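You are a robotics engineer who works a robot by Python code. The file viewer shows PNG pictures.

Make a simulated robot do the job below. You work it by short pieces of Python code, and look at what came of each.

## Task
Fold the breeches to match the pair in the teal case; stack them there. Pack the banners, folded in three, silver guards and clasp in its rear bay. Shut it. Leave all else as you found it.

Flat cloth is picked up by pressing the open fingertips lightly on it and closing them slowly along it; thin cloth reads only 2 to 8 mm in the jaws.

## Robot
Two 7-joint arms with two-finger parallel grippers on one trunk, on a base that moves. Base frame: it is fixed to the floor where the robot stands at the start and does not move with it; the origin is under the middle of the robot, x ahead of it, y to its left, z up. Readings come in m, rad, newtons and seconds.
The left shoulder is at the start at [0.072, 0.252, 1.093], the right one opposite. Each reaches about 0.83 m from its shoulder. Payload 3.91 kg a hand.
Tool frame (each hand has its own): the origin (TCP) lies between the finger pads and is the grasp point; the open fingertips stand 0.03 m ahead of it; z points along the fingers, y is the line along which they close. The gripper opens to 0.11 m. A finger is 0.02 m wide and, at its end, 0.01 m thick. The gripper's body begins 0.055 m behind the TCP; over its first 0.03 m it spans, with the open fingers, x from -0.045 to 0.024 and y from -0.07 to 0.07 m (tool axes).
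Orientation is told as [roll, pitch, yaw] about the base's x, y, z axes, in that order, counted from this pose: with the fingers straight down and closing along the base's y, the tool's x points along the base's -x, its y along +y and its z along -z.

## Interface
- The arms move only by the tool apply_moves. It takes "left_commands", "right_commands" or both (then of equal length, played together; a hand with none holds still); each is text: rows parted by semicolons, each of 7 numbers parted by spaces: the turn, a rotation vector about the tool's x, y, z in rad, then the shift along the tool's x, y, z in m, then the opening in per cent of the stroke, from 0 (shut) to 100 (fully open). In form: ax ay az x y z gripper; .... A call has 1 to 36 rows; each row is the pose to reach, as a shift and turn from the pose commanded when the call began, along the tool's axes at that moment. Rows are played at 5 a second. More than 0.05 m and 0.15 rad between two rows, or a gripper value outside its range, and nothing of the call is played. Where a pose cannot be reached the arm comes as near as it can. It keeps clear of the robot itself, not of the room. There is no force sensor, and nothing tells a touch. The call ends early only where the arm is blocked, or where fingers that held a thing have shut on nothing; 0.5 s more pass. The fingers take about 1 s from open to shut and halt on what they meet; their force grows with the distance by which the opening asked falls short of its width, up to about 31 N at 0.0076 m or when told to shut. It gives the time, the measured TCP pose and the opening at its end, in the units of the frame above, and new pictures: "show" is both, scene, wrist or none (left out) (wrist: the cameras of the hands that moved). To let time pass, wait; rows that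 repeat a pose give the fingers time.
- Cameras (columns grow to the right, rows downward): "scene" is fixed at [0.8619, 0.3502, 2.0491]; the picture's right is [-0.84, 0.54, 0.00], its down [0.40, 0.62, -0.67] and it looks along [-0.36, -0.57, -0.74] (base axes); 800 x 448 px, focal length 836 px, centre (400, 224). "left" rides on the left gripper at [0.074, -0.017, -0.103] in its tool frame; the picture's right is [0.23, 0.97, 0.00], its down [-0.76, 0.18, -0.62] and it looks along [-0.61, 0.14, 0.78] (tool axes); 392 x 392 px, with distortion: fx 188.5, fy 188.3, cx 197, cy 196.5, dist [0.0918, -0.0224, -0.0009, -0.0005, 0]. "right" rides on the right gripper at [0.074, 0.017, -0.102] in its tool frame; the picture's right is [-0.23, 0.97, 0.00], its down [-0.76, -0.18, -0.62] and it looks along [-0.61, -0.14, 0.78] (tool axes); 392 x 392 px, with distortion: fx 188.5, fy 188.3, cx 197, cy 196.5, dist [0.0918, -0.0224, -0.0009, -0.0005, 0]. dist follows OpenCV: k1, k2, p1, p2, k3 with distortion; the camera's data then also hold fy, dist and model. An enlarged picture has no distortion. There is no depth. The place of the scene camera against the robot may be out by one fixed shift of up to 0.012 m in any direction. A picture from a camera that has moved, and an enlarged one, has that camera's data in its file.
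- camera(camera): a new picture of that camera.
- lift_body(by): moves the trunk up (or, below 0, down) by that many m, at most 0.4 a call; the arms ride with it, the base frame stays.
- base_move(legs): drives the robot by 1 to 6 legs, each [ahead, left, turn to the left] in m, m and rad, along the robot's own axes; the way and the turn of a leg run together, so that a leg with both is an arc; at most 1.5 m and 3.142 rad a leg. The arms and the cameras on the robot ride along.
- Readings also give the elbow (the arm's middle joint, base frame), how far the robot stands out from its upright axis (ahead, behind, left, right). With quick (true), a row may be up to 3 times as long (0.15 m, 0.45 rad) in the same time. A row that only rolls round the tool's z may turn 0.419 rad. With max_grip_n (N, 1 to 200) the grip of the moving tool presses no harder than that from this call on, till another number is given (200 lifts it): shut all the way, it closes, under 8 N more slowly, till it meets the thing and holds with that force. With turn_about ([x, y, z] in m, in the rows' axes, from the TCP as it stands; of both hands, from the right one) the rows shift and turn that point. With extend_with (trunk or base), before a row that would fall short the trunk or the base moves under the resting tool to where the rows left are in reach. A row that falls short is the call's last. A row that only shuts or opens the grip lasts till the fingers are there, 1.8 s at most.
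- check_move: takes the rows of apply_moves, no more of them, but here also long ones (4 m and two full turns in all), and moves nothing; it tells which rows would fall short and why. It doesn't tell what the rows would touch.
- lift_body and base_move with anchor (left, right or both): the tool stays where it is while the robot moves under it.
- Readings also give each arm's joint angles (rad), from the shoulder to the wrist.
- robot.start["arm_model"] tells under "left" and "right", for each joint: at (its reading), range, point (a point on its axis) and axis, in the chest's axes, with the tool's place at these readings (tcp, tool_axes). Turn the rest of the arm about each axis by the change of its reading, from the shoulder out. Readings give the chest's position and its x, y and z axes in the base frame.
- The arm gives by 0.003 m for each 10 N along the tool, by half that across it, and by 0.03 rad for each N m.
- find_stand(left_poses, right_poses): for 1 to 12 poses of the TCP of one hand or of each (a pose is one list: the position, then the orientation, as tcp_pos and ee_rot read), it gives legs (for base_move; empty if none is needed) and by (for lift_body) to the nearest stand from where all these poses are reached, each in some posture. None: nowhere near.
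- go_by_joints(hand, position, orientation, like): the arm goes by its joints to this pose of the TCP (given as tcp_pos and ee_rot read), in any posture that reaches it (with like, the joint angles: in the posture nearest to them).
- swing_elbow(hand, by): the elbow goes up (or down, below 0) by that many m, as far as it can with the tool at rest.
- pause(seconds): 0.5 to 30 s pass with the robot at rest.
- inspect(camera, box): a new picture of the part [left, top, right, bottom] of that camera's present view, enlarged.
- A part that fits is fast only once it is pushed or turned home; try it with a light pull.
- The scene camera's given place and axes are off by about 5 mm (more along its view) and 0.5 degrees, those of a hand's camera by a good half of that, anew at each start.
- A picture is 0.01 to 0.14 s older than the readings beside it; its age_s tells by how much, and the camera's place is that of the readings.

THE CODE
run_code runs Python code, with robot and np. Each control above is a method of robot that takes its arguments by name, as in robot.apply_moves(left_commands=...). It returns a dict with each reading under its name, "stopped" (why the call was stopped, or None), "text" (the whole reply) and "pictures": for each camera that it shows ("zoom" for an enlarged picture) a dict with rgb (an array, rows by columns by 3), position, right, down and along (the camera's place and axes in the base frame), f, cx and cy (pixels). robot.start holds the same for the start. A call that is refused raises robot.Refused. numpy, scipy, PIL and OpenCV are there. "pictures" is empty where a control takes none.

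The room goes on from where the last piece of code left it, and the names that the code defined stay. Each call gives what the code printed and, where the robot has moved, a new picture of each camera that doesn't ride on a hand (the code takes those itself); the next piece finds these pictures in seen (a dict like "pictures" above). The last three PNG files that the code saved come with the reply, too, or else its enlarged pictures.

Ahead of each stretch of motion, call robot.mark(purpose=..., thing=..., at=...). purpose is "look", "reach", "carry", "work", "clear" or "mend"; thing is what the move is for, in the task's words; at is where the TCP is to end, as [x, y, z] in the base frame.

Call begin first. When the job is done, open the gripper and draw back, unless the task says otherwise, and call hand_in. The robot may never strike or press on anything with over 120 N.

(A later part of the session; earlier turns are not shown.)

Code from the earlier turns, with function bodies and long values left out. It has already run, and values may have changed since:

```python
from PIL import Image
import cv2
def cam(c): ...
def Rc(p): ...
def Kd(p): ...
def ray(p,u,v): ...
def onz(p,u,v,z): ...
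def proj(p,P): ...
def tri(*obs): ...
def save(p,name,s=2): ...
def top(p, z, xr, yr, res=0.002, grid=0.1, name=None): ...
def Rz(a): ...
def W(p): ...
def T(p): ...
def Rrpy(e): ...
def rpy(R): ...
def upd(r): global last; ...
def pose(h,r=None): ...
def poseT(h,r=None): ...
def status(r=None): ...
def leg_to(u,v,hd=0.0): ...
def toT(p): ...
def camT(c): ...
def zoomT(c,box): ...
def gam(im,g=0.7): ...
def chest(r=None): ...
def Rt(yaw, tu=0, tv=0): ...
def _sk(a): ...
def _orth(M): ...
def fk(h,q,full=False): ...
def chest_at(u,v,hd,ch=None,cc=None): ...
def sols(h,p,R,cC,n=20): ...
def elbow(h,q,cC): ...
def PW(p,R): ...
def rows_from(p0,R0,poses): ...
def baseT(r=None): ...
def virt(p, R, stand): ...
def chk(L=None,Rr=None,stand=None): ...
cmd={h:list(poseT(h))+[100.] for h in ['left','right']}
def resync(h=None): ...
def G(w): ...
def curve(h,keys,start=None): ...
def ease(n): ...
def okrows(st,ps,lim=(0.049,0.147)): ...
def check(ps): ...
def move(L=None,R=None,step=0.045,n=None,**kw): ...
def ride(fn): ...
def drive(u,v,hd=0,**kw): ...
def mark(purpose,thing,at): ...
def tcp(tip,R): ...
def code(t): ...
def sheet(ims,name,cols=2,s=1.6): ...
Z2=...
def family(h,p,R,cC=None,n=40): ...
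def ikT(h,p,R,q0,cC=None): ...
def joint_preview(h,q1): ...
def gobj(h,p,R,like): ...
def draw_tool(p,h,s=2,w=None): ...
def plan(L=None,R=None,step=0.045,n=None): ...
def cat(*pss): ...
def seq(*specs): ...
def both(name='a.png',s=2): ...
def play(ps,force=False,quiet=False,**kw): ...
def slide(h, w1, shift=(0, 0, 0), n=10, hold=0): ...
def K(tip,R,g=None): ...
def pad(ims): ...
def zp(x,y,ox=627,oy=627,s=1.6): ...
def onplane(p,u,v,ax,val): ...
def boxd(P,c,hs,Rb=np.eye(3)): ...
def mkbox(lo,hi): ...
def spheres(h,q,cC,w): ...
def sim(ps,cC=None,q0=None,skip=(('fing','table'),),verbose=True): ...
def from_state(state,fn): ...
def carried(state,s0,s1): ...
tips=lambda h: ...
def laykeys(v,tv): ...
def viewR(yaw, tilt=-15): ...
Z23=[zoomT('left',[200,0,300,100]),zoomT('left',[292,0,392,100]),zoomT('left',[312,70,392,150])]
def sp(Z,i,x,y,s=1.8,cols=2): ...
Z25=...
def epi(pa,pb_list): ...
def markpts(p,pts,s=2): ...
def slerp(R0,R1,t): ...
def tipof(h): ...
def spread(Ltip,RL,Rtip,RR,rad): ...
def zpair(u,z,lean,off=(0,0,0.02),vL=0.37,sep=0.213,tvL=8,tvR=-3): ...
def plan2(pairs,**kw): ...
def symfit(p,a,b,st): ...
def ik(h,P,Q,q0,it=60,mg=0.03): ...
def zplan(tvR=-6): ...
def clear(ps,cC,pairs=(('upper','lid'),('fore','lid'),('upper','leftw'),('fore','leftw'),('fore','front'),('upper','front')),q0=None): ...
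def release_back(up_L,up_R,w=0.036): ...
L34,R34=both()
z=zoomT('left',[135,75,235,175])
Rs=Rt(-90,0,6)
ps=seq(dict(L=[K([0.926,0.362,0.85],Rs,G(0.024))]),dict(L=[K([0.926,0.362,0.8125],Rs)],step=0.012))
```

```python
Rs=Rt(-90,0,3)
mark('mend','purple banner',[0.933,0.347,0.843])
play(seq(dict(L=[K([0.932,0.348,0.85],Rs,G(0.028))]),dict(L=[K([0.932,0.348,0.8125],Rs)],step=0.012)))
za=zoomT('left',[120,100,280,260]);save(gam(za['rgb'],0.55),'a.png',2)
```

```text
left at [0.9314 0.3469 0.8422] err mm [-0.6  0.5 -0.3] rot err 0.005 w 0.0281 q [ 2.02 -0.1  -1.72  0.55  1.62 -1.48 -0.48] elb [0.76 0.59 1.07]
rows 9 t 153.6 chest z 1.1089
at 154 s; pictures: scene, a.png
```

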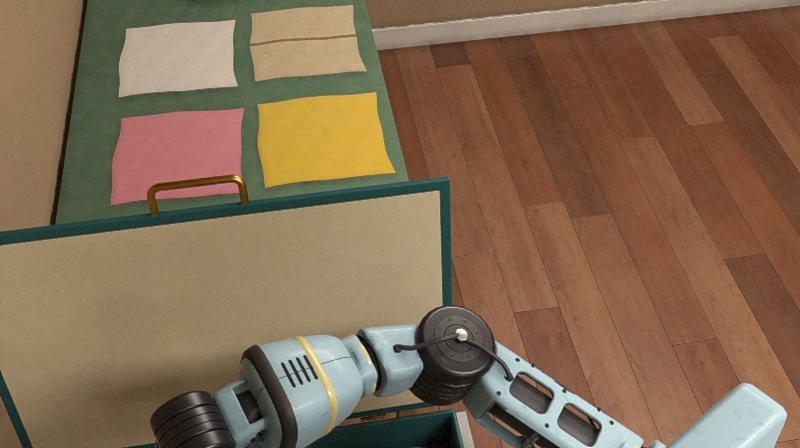

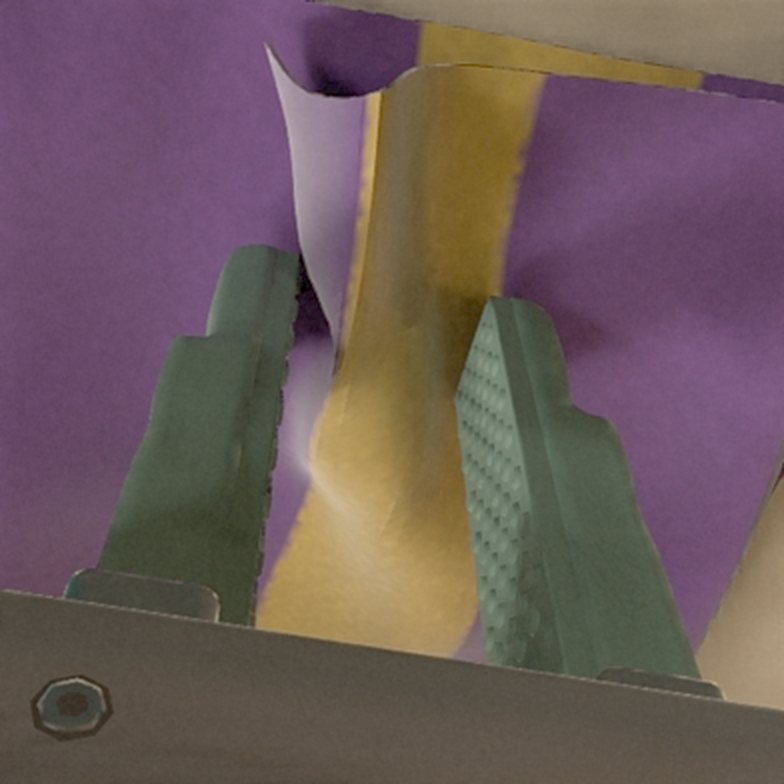

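```python
move(L=[K([0.932,0.348,0.809],Rs)],n=1)
if poseT('left')[0][2]-cmd['left'][0][2]<0.0012: move(L=[K([0.932,0.348,0.8065],Rs)],n=1)
play({'left':slide('left',0.066,(-0.019,0,0),6,1)})
za=zoomT('left',[100,80,300,280]);save(gam(za['rgb'],0.55),'a.png',2)
```

```text
left at [0.9313 0.3471 0.8388] err mm [-0.7  0.7 -0.2] rot err 0.005 w 0.0281 q [ 2.01 -0.1  -1.72  0.54  1.62 -1.48 -0.48] elb [0.76 0.59 1.07]
rows 1 t 154.3 chest z 1.1089
left at [0.9314 0.3471 0.8379] err mm [-0.6  0.7  1.4] rot err 0.005 w 0.0281 q [ 2.01 -0.1  -1.72  0.53  1.62 -1.48 -0.48] elb [0.76 0.59 1.07]
rows 1 t 155.1 chest z 1.109
left at [0.913  0.3466 0.8379] err mm [-0.   0.1  1.4] rot err 0.002 w 0.0655 q [ 2.02 -0.04 -1.71  0.71  1.61 -1.47 -0.36] elb [0.78 0.61 1.07]
rows 7 t 156.8 chest z 1.1089
at 157 s; pictures: scene, a.png
```

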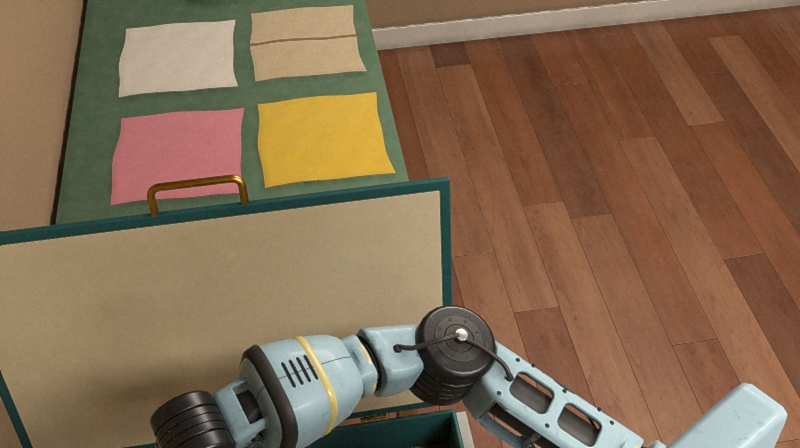

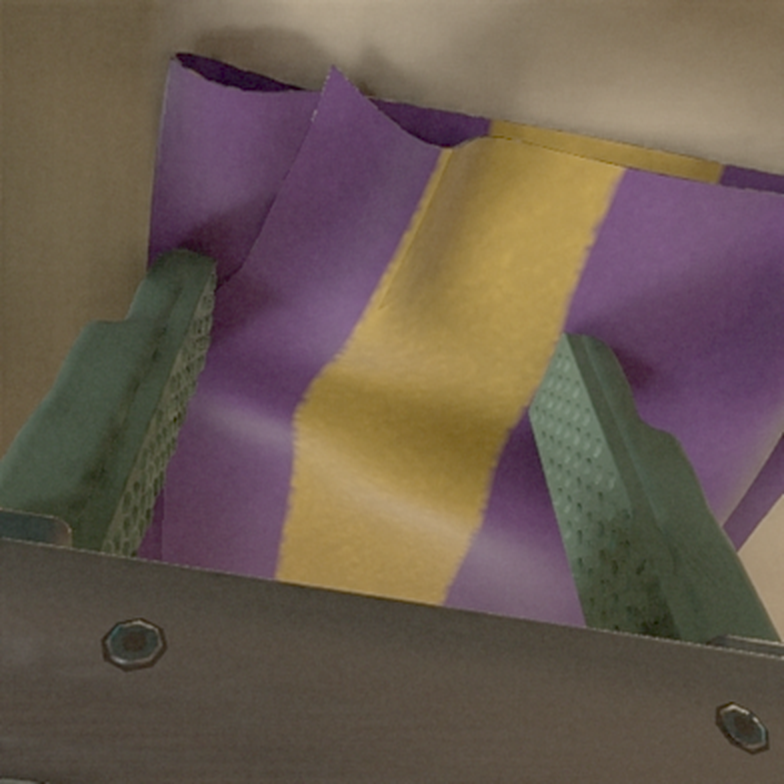

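```python
mark('clear','purple banner',[0.88,0.42,1.08])
move(L=[K([0.913,0.348,0.87],Rs),K([0.89,0.41,1.05],Rt(-75,12,0),100)])
L35=camT('left');save(gam(top(L35,0.815,(0.78,1.12),(0.05,0.47),0.0005,0.05),0.6),'b.png',1)
mark('reach','orange banner',[0.90,1.46,1.08])
drive(0.30,1.36,0);resync()
L36,R36=both()
```

```text
left at [0.8833 0.4097 1.0798] err mm [-0.4 -0.3  0.5] rot err 0.007 w 0.1096 q [ 2.47  0.27 -1.63  1.32  1.7  -1.68  0.18] elb [0.8  0.71 1.22]
rows 7 t 158.5 chest z 1.1083
left T [0.8948 1.4408 1.0791] rpy [ 11.8  -2.8 -50.5] w 0.1096 q [ 2.47  0.27 -1.63  1.32  1.7  -1.68  0.18] elb [0.69  1.677 1.217]
right T [0.959  1.2311 1.0689] rpy [ 15.1  -5.  -65.4] w 0.0597 q [ 2.39  0.37 -1.6   1.19 -1.52  1.54 -1.2 ] elb [0.682 1.023 1.191]
t 165.8 base T [0.3066 1.3722] hd -0.78 chest [0.362  1.3706 1.1084] trunk [-0.363, 0.152] out [0.7, 0.3, 0.38, 0.41]
at 166 s; pictures: scene, b.png, a.png
```

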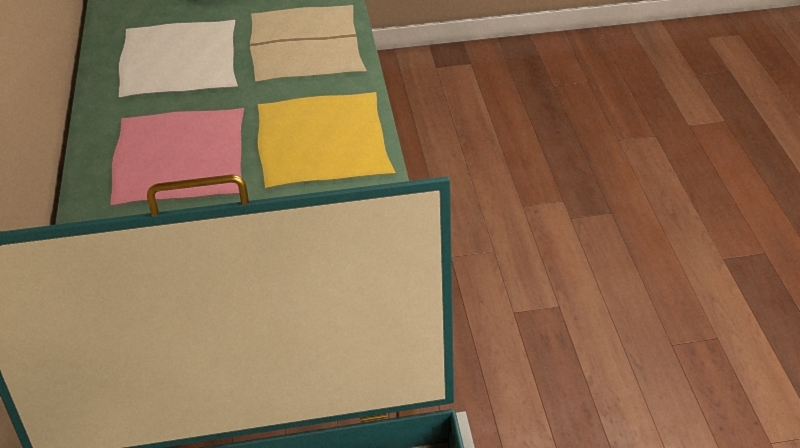

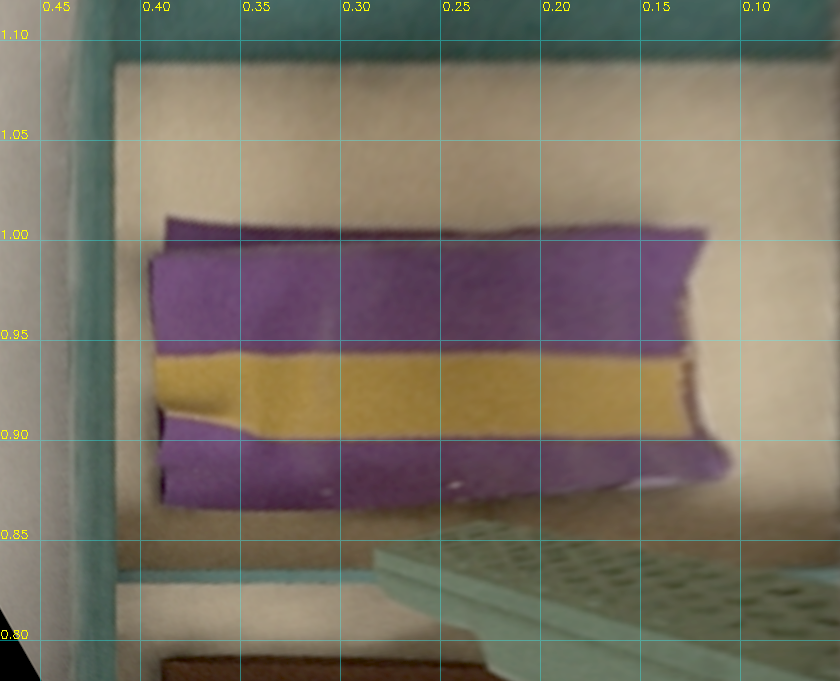

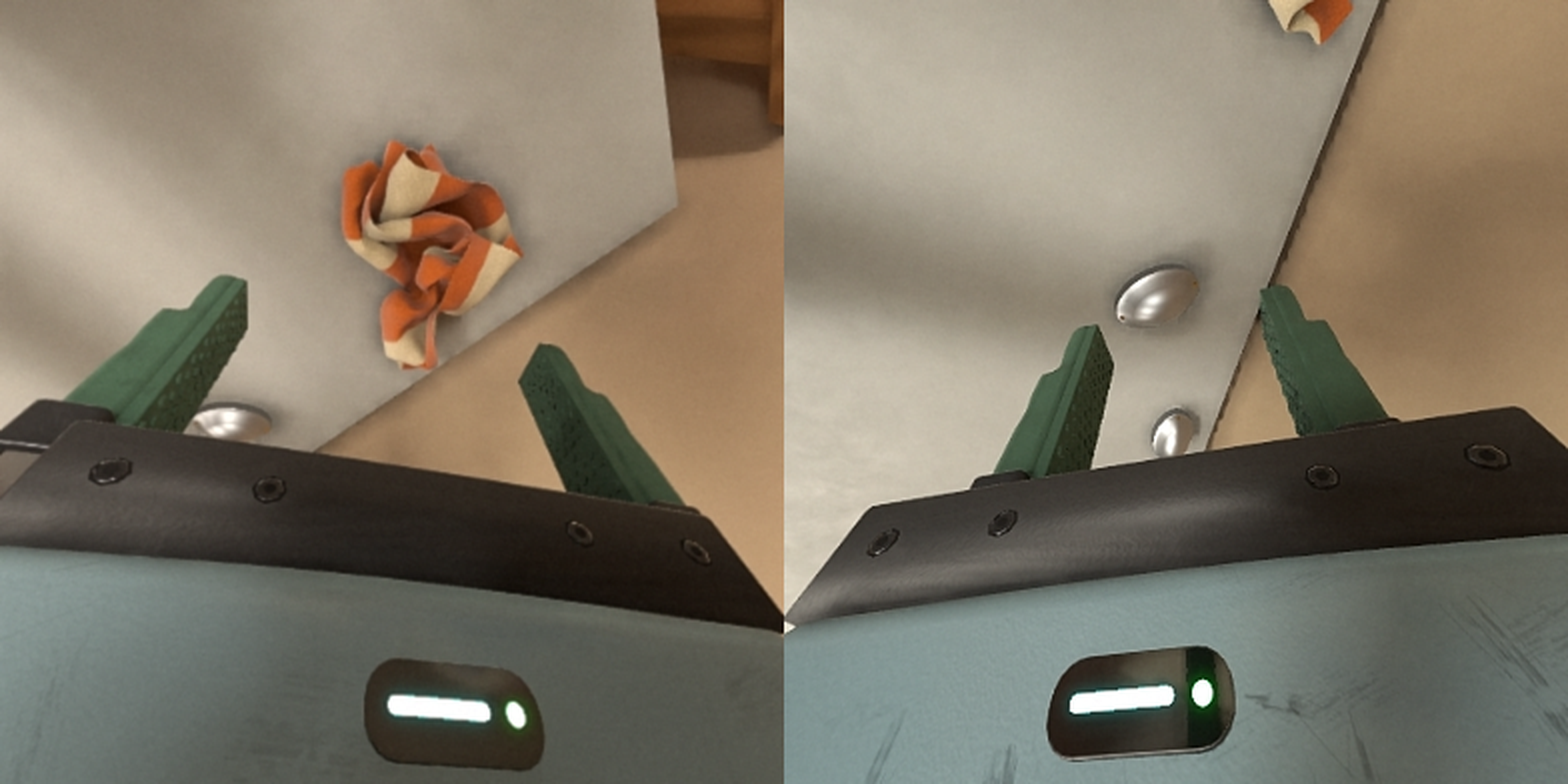

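```python
Z36=[zoomT('left',[165,62,240,137]),zoomT('left',[205,80,275,150]),zoomT('left',[180,120,250,190]),zoomT('right',[232,0,292,60])]
sheet([gam(z['rgb'],0.8) for z in Z36],'a.png',s=1.8)
z=zoomT('left',[150,60,280,190]);save(gam(top(z,0.82,(0.88,1.17),(1.3,1.6),0.0004,0.05),0.8),'b.png',1.2)
```

```text
at 166 s; pictures: a.png, b.png
```

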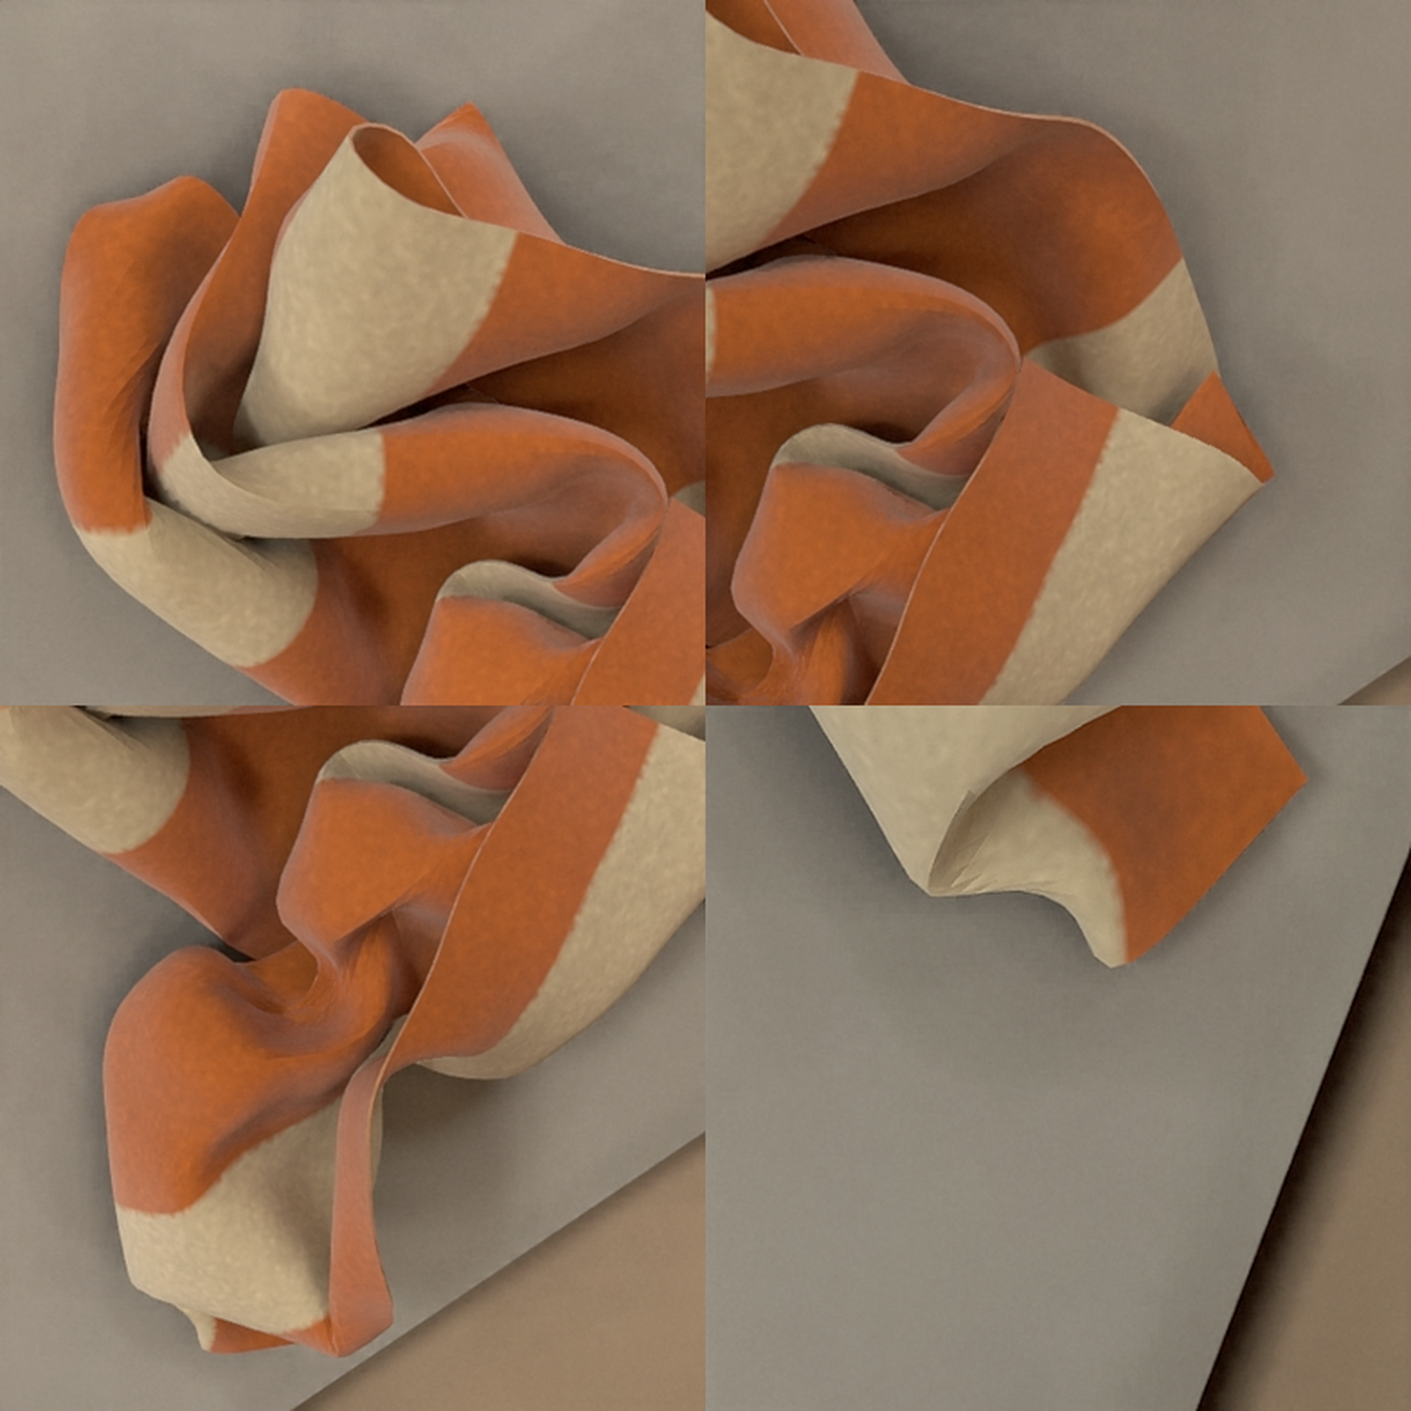

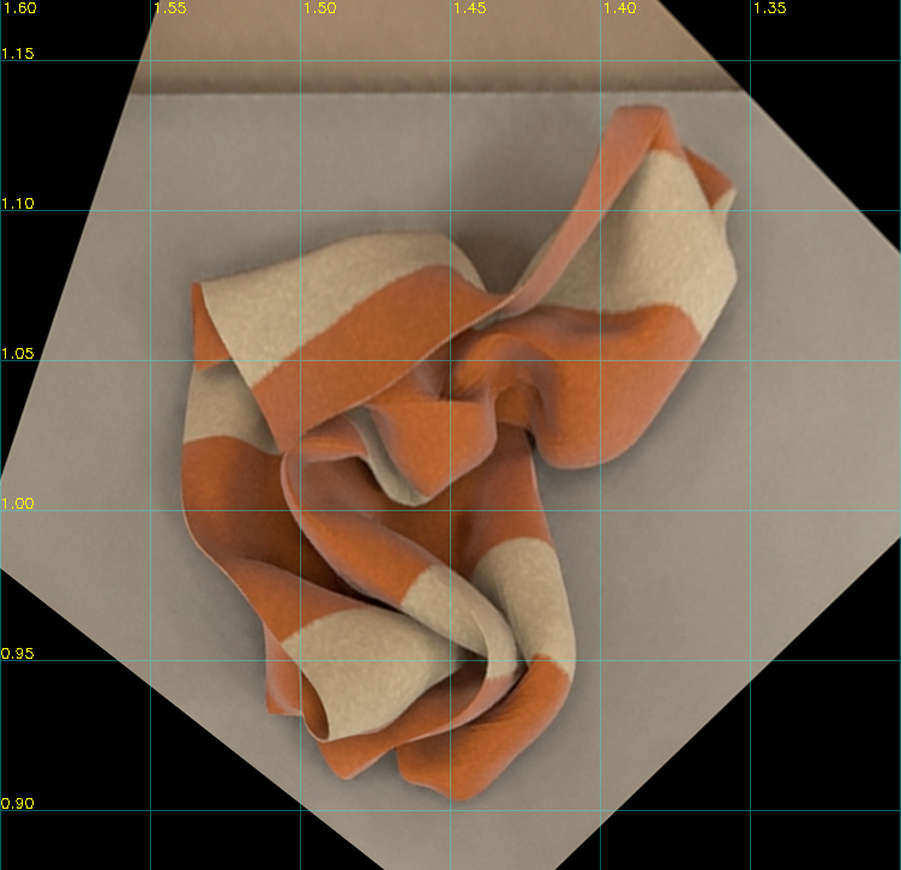

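```python
def sp16(Z,i,x,y): return sp(Z,i,x,y,1.6)
C1,res=tri(sp(Z36,1,1024,354),sp16(Z2,1,1051,376));print('corner',C1,res)
E1,res=tri(sp(Z36,1,1120,408),sp16(Z2,1,1053,394));print('stripe start',E1,res)
E2,res=tri(sp(Z36,1,1262,483),sp16(Z2,1,1051,440));print('stripe end',E2,res)
def ov(p,pts,s=2.5):
    im=gam(np.array(Image.fromarray(p['rgb']).resize((int(392*s),int(392*s)),Image.LANCZOS)),0.8)
    for i,uv in enumerate(proj(p,pts)*s): cv2.circle(im,(int(uv[0]),int(uv[1])),5,(0,255,0),1);cv2.putText(im,str(i),(int(uv[0])+5,int(uv[1])-5),0,0.5,(0,0,255),1)
    return im
for a in [(985,430),(945,510),(900,620)]:
    best=min([(tri(sp(Z36,1,*a),sp16(Z2,1,x,376+(1051-x)*0.33)),x) for x in range(900,1051,3)],key=lambda t:t[0][1][0]);print(a,best)
save(np.hstack([ov(Z2[1],[C1,E1,E2],2),ov(Z25[3],[C1,E1,E2],2)]),'a.png',1)
```

```text
corner [1.0274 1.5062 0.8117] [0.0041, 0.0041]
stripe start [1.0481 1.5182 0.8074] [0.0005, 0.0005]
stripe end [1.0801 1.5352 0.8101] [0.0023, 0.0023]
(985, 430) ((array([1.0217, 1.4931, 0.8269]), [0.0003, 0.0003]), 1047)
(945, 510) ((array([1.0268, 1.4788, 0.8332]), [0.0001, 0.0001]), 1020)
(900, 620) ((array([1.0366, 1.4604, 0.8398]), [0.0001, 0.0001]), 981)
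at 166 s; pictures: a.png
```

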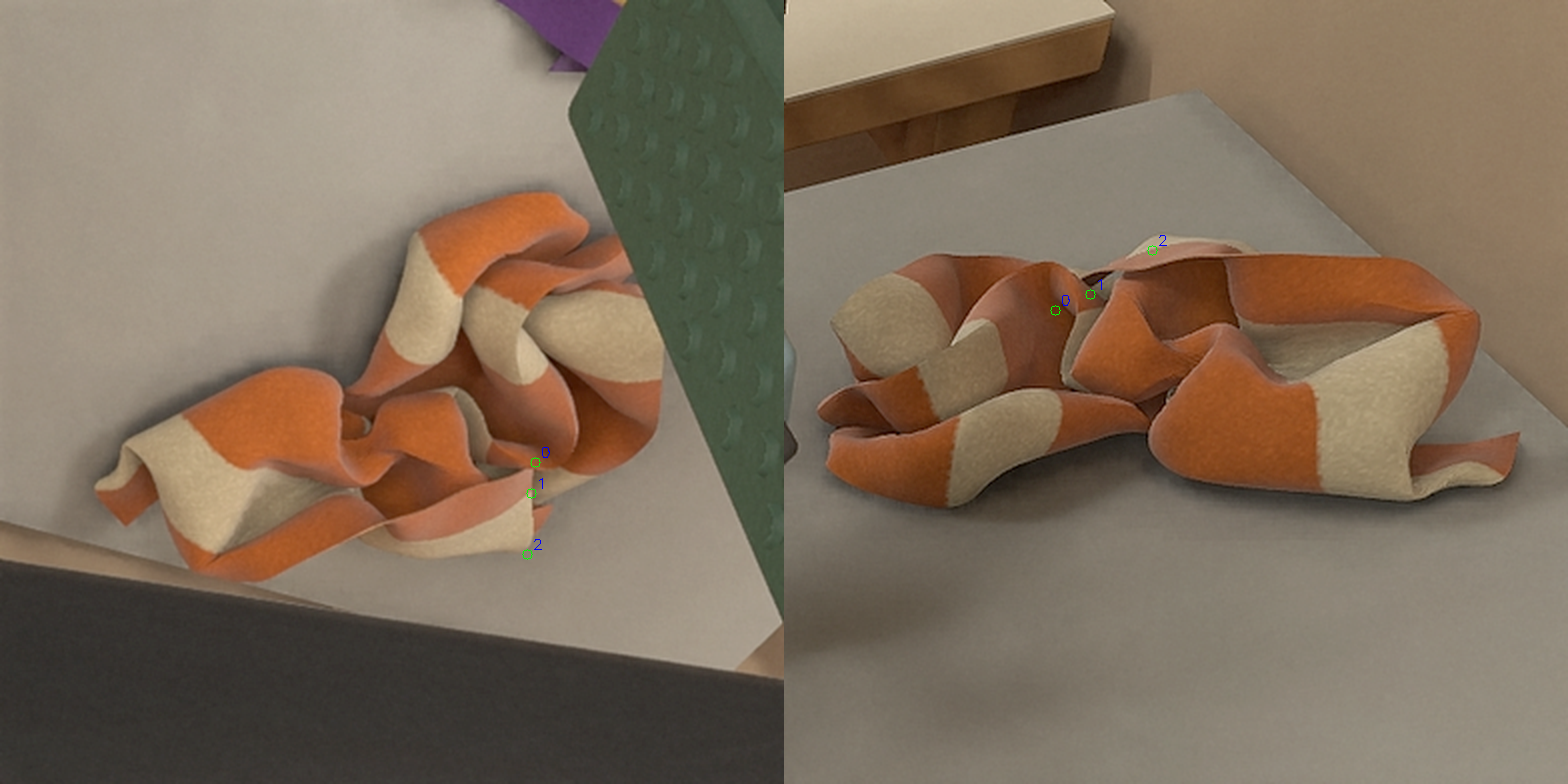

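```python
def polyl(pts,n=60):
    pts=np.array(pts,float);s=np.r_[0,np.cumsum(np.linalg.norm(np.diff(pts,axis=0),axis=1))];t=np.linspace(0,s[-1],n)
    return np.stack([np.interp(t,s,pts[:,0]),np.interp(t,s,pts[:,1])],1)
def match(obs,Z,i,pts,s=1.8):
    return min([tri(obs,sp(Z,i,x,y,s)) for x,y in polyl(pts,120)],key=lambda t:t[1][0])
edge25=[(1000,950),(1040,942),(1110,935),(1200,935),(1275,938),(1330,985)]
edge36=[(490,825),(440,945),(408,1020),(385,1075),(374,1110),(373,1160),(380,1230),(392,1290),(392,1325)]
E=[]
for px in edge36[1:]:
    a=match(sp(Z36,2,*px),Z25,3,edge25);E.append(a[0]);print(px,a)
E=np.array(E)
low=[match(sp(Z36,2,*px),Z25,3,[(1113,995),(1200,998),(1290,993)])[0] for px in [(345,1110),(336,1200),(330,1300)]];print(np.array(low))
save(np.hstack([ov(Z23[2],np.vstack([E,low]),2),ov(Z2[1],np.vstack([E,low]),2)]),'a.png',1)
```

```text
(440, 945) (array([1.031 , 1.4592, 0.8508]), [0.0001, 0.0001])
(408, 1020) (array([1.0365, 1.4463, 0.8571]), [0.0, 0.0])
(385, 1075) (array([1.0413, 1.4367, 0.8611]), [0.0001, 0.0001])
(374, 1110) (array([1.0449, 1.431 , 0.8634]), [0.0001, 0.0001])
(373, 1160) (array([1.0543, 1.4246, 0.8643]), [0.0, 0.0])
(380, 1230) (array([1.0706, 1.4162, 0.8639]), [0.0, 0.0])
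(392, 1290) (array([1.0878, 1.4092, 0.8621]), [0.0001, 0.0001])
(392, 1325) (array([1.097 , 1.4037, 0.8616]), [0.0, 0.0])
[[1.0579 1.4228 0.8398]
 [1.0749 1.4089 0.8414]
 [1.0951 1.3932 0.8449]]
at 166 s; pictures: a.png
```

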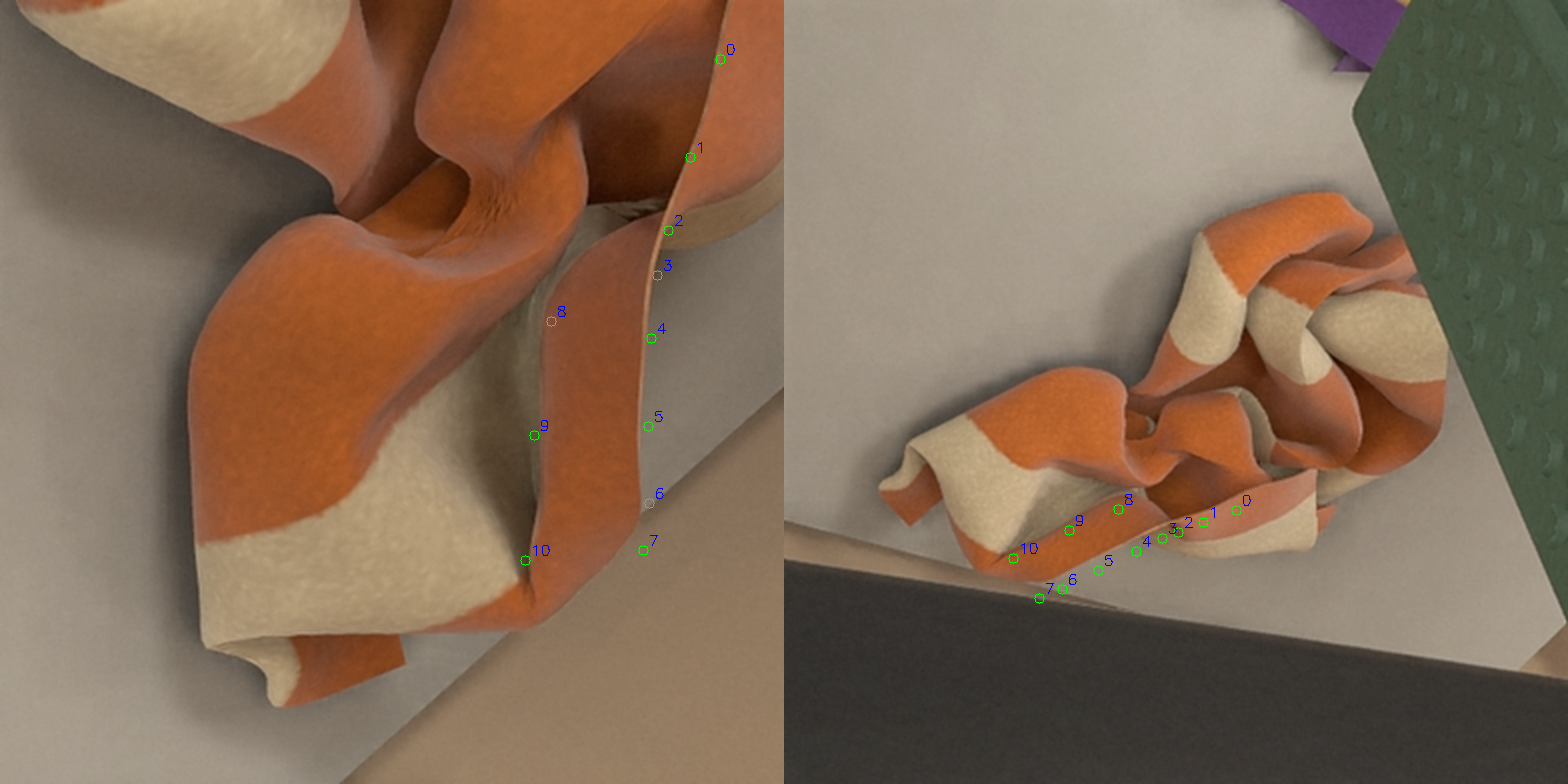

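```python
Ro=Rz(np.radians(-28))@Rt(0,33,0)
tipO=np.array([1.074,1.411,0.834])
ps=plan(L=[K(tipO-0.12*Ro[:,2],Ro,G(0.036)),K(tipO-0.05*Ro[:,2],Ro)],R=[K([0.87,1.14,1.08],Rt(-80,8,35),G(0.06)),K([0.77,1.10,1.13],Rt(-90,0,88),G(0.06))])
sim(ps);print(check(ps)['text'])
mark('reach','orange banner',tcp(tipO,Ro))
play(ps)
za=zoomT('left',[130,90,270,230]);zb=zoomT('right',[280,100,392,212]) 
L37,R37=both('b.png')
save(ov(za,np.vstack([E,low,tipO])),'a.png',1)
```

```text
left ikerr 0.000 close: [('body-wall', (0.083, 12)), ('fing-wall', (0.086, 12)), ('wrist-wall', (0.124, 12))] elb end [0.71 1.68 1.09] q end [ 2.07  0.28 -1.66  1.08  1.38 -0.94  0.4 ] lim [0.51 0.68 0.91 1.04 1.17 0.35 2.51]
  right ikerr 0.000 close: [('body-wall', (0.143, 0)), ('fing-wall', (0.16, 0)), ('wrist-wall', (0.186, 0))] elb end [0.48 0.8  1.08] q end [ 1.83  1.33 -1.14  1.73 -0.14  1.22 -1.36] lim [0.58 0.83 1.   0.79 1.38 0.48 1.64]
every row is in reach
left at [1.0353 1.4307 0.9007] err mm [-0.3 -0.7 -0.4] rot err 0.006 w 0.0363 q [ 2.07  0.27 -1.66  1.07  1.38 -0.94  0.4 ] elb [0.71 1.68 1.09]
right at [0.7701 1.0701 1.1311] err mm [0.1 0.1 0.1] rot err 0.004 w 0.0597 q [ 1.8   1.33 -1.11  1.73 -0.15  1.22 -1.35] elb [0.48 0.8  1.08]
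rows 13 t 168.9 chest z 1.1089
at 169 s; pictures: scene, b.png, a.png
```

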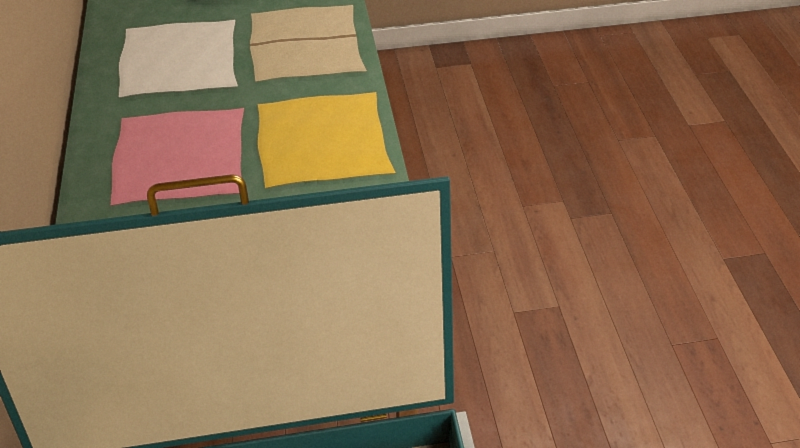

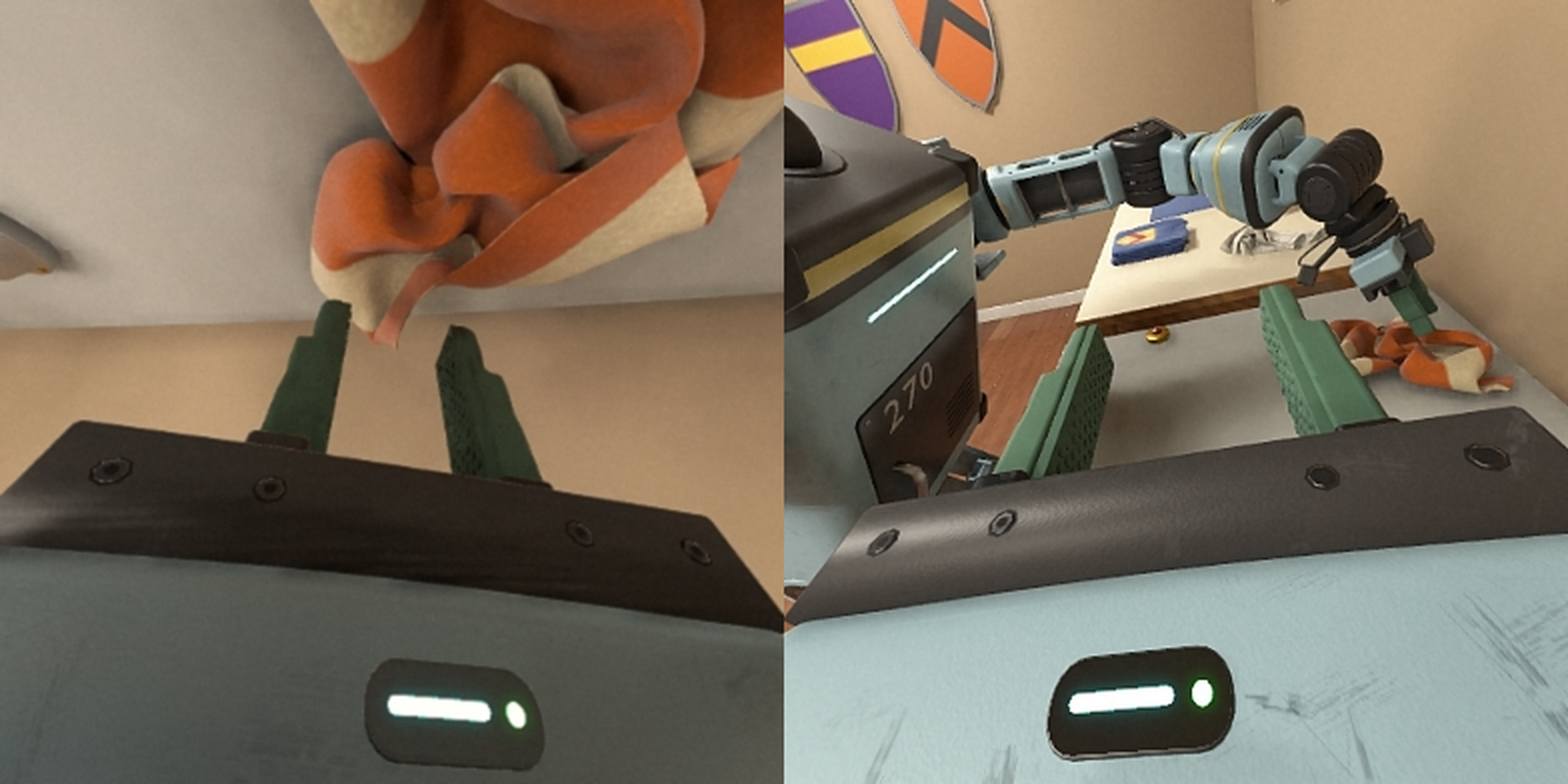

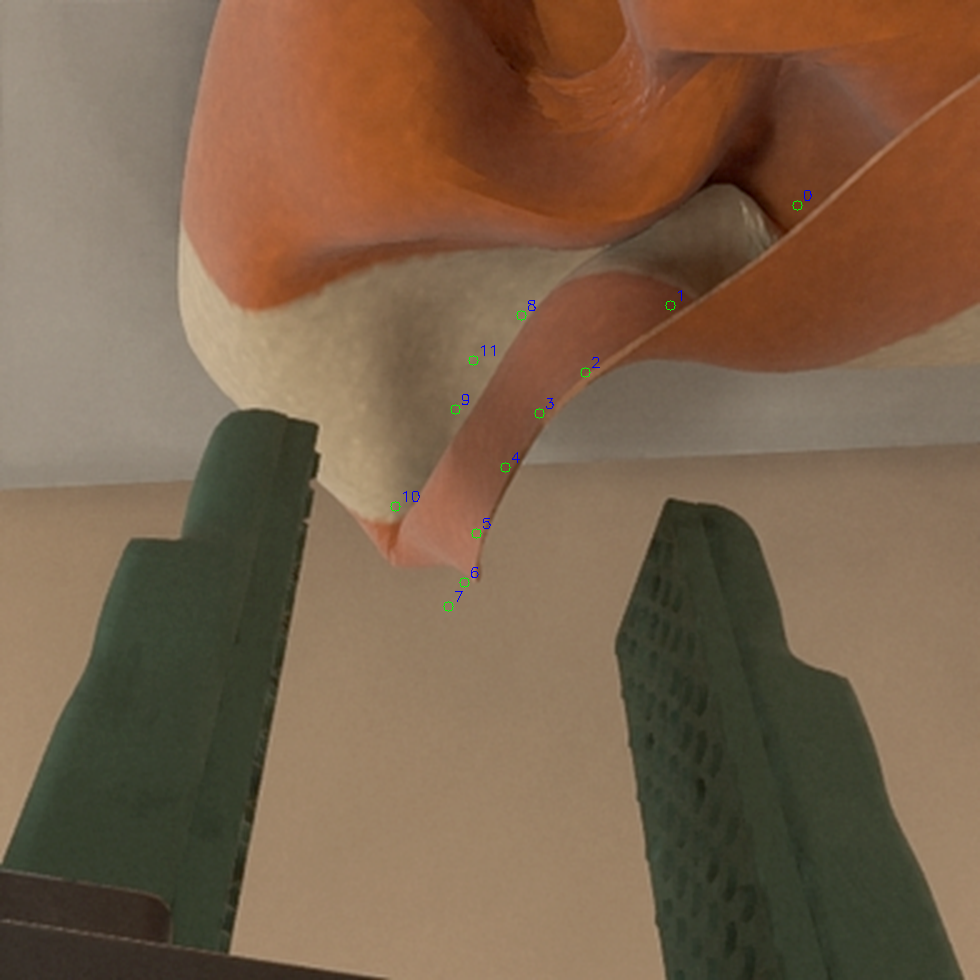

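```python
resync()
move(L=[K([1.075,1.412,0.831],Ro)],step=0.02)
mark('work','orange banner',cmd['left'][0])
play({'left':slide('left',0,(0,0,0),5,2)})
za=zoomT('left',[110,70,290,250]);save(gam(za['rgb'],0.8),'a.png',2)
```

```text
left at [1.0607 1.4202 0.857 ] err mm [0.2 0.5 0.8] rot err 0.008 w 0.0363 q [ 1.97  0.15 -1.62  0.8   1.41 -0.87  0.23] elb [0.71 1.64 1.06]
rows 4 t 170.2 chest z 1.1089
left at [1.0607 1.4206 0.8566] err mm [0.1 0.9 0.4] rot err 0.011 w 0.002 q [ 1.97  0.15 -1.62  0.82  1.4  -0.87  0.24] elb [0.71 1.64 1.06]
rows 7 t 172.7 chest z 1.1089
at 173 s; pictures: scene, a.png
```

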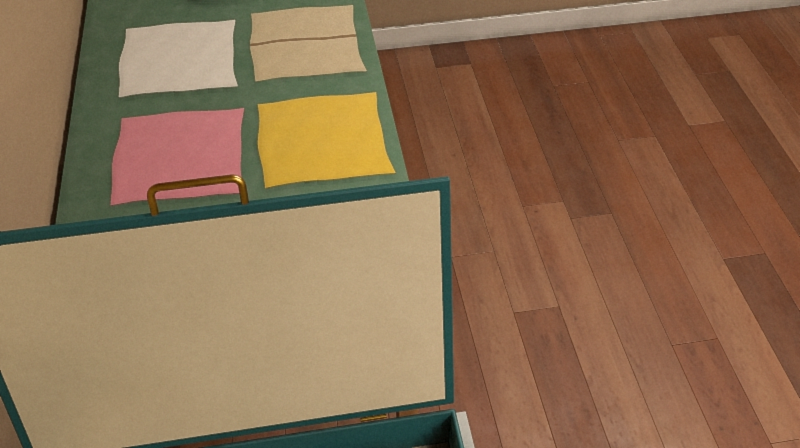

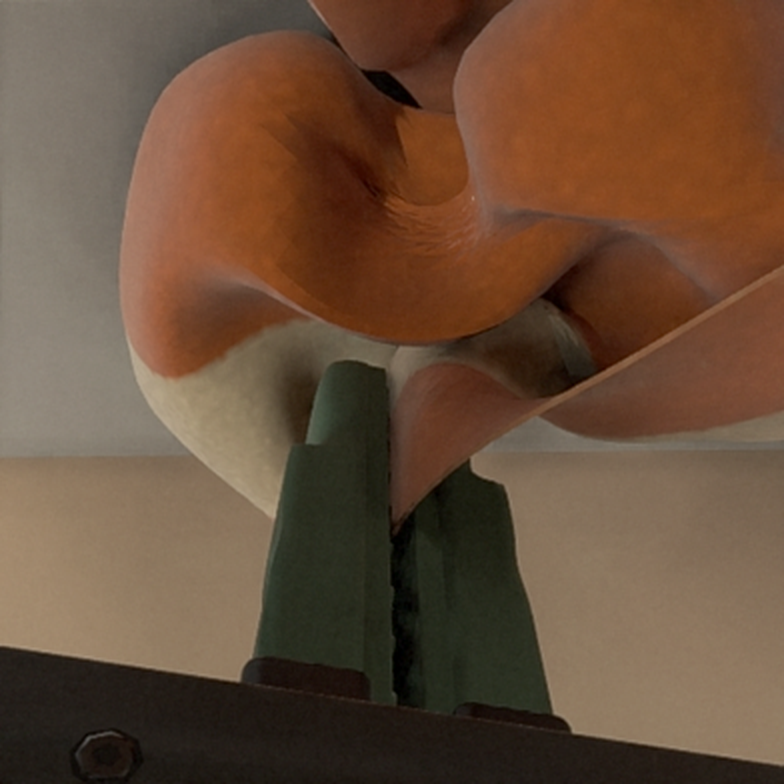

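```python
ps=plan(L=[K([1.06,1.415,0.90],Rz(np.radians(-30))@Rt(0,35,0)),K([0.96,1.42,1.09],Rt(-55,35,-15)),K([0.83,1.41,1.26],Rt(-85,32,-14))],step=0.04)
sim(ps)
mark('carry','orange banner',[0.815,1.417,1.285])
play(ps)
L38,R38=both()
```

```text
left ikerr 0.000 close: [('body-wall', (0.062, 0)), ('fing-wall', (0.073, 0)), ('cam-table', (0.1, 0))] elb end [0.63 1.72 1.3 ] q end [ 2.76  0.4  -1.39  1.53  1.74 -1.59 -0.25] lim [0.21 0.58 0.94 0.84 1.12 0.42 2.68]
left at [0.8133 1.4201 1.2843] err mm [-1.   3.2 -0.3] rot err 0.013 w 0.002 q [ 2.73  0.41 -1.34  1.54  1.71 -1.61 -0.24] elb [0.64 1.73 1.29]
rows 13 t 175.8 chest z 1.1077
at 176 s; pictures: scene, a.png
```

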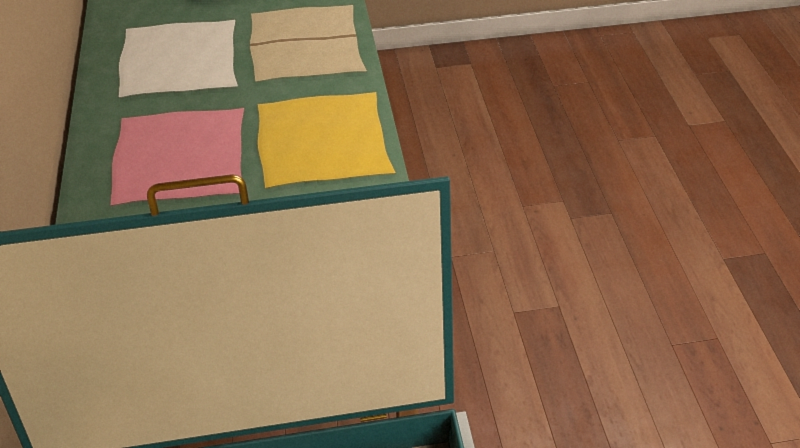

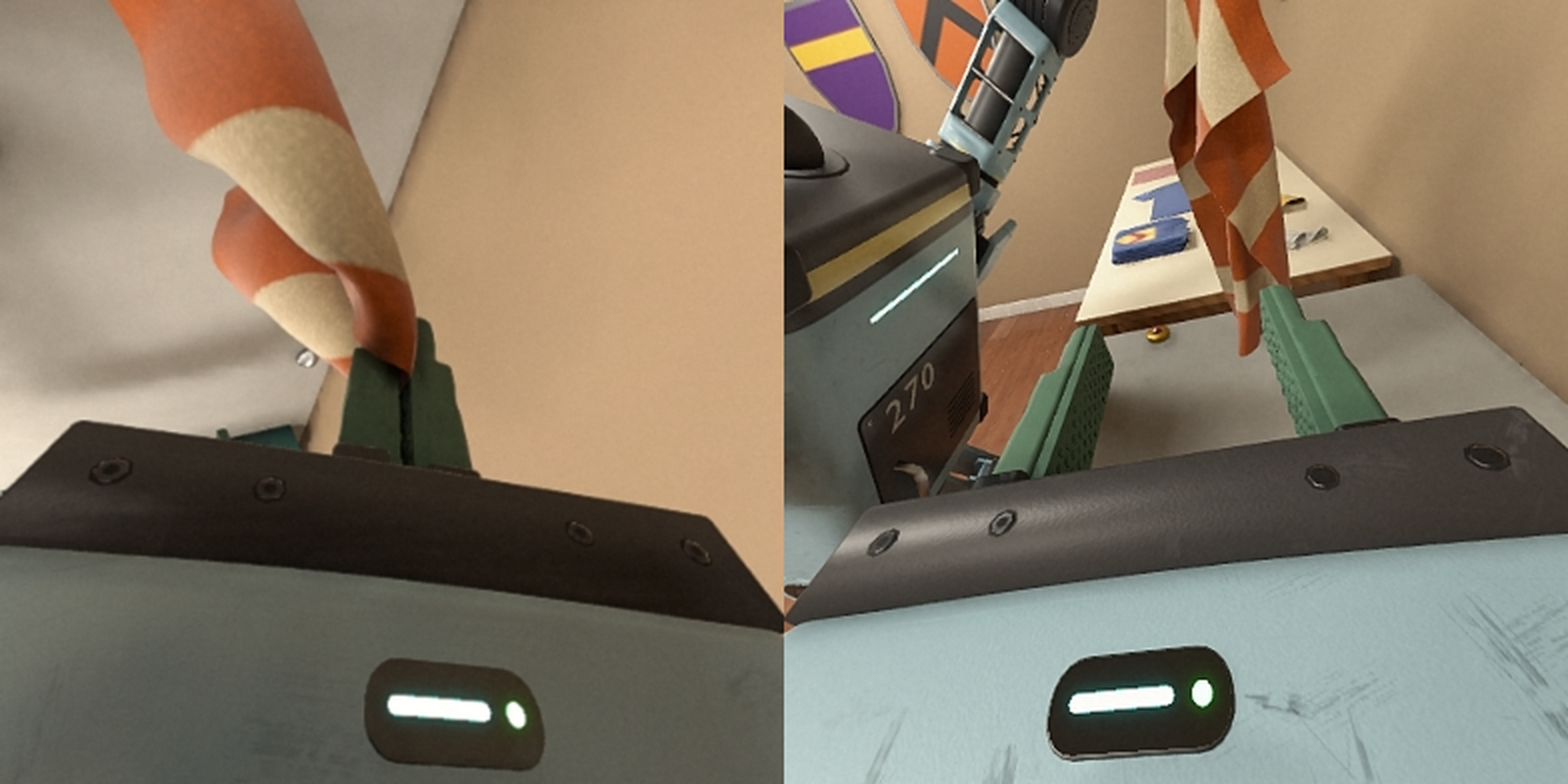

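```python
resync()
Z38=[zoomT('right',[180,0,270,90]),zoomT('right',[180,60,300,180])]
sheet([gam(z['rgb'],0.8) for z in Z38],'a.png',s=1.8)
tl=tipof('left');print(tl)
for a in (-45,-60,-75):
    ps=plan(L=[K(tl,Rz(np.radians(a))@cmd['left'][1])]);sim(ps);print(a,check(ps)['text'])
```

```text
[0.8291 1.4128 1.2599]
  left ikerr 0.000 close: [('upper-table', (0.244, 0)), ('body-wall', (0.28, 6)), ('cam-wall', (0.288, 6))] elb end [0.66 1.74 1.24] q end [ 2.54  0.44 -1.14  1.36  1.96 -1.61 -1.11] lim [0.26 0.82 1.25 0.97 0.9  0.4  1.89]
-45 every row is in reach
  left ikerr 0.000 close: [('upper-table', (0.244, 0)), ('cam-wall', (0.254, 8)), ('body-wall', (0.273, 8))] elb end [0.67 1.72 1.24] q end [ 2.5   0.39 -1.1   1.22  2.04 -1.7  -1.41] lim [0.26 0.79 1.25 0.97 0.82 0.31 1.59]
-60 every row is in reach
  left ikerr 0.000 close: [('cam-wall', (0.222, 10)), ('upper-table', (0.244, 0)), ('fore-wall', (0.245, 10))] elb end [0.68 1.69 1.24] q end [ 2.49  0.31 -1.07  1.04  2.1  -1.83 -1.7 ] lim [0.26 0.71 1.25 0.97 0.76 0.18 1.31]
-75 every row is in reach
at 180 s; pictures: scene, a.png
```

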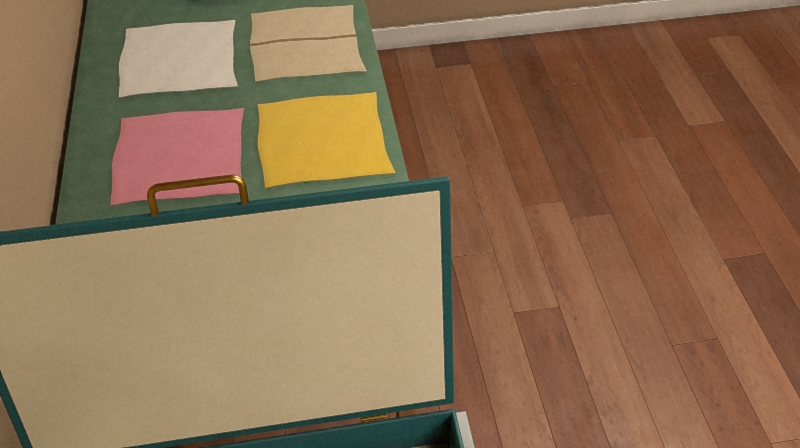

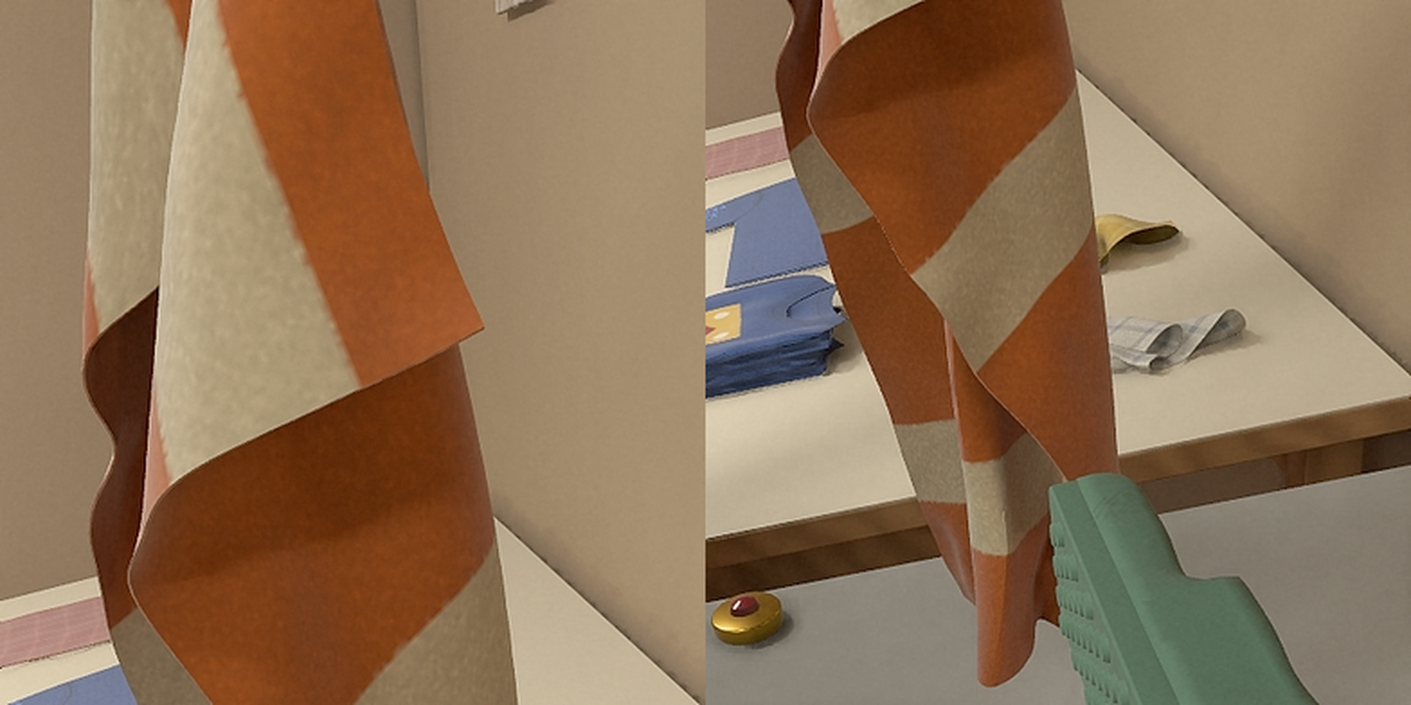

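```python
P0,Q0=poseT('left')
mark('work','orange banner',tl+[0,0.02,0.02])
move(L=[K(tl,Rz(np.radians(-80))@cmd['left'][1])])
L39,R39=both()
```

```text
left at [0.8331 1.4299 1.2845] err mm [-0.3  0.2  0.2] rot err 0.007 w 0.002 q [ 2.48  0.27 -1.04  0.97  2.09 -1.89 -1.78] elb [0.68 1.68 1.24]
rows 12 t 183.1 chest z 1.1082
at 183 s; pictures: scene, a.png
```

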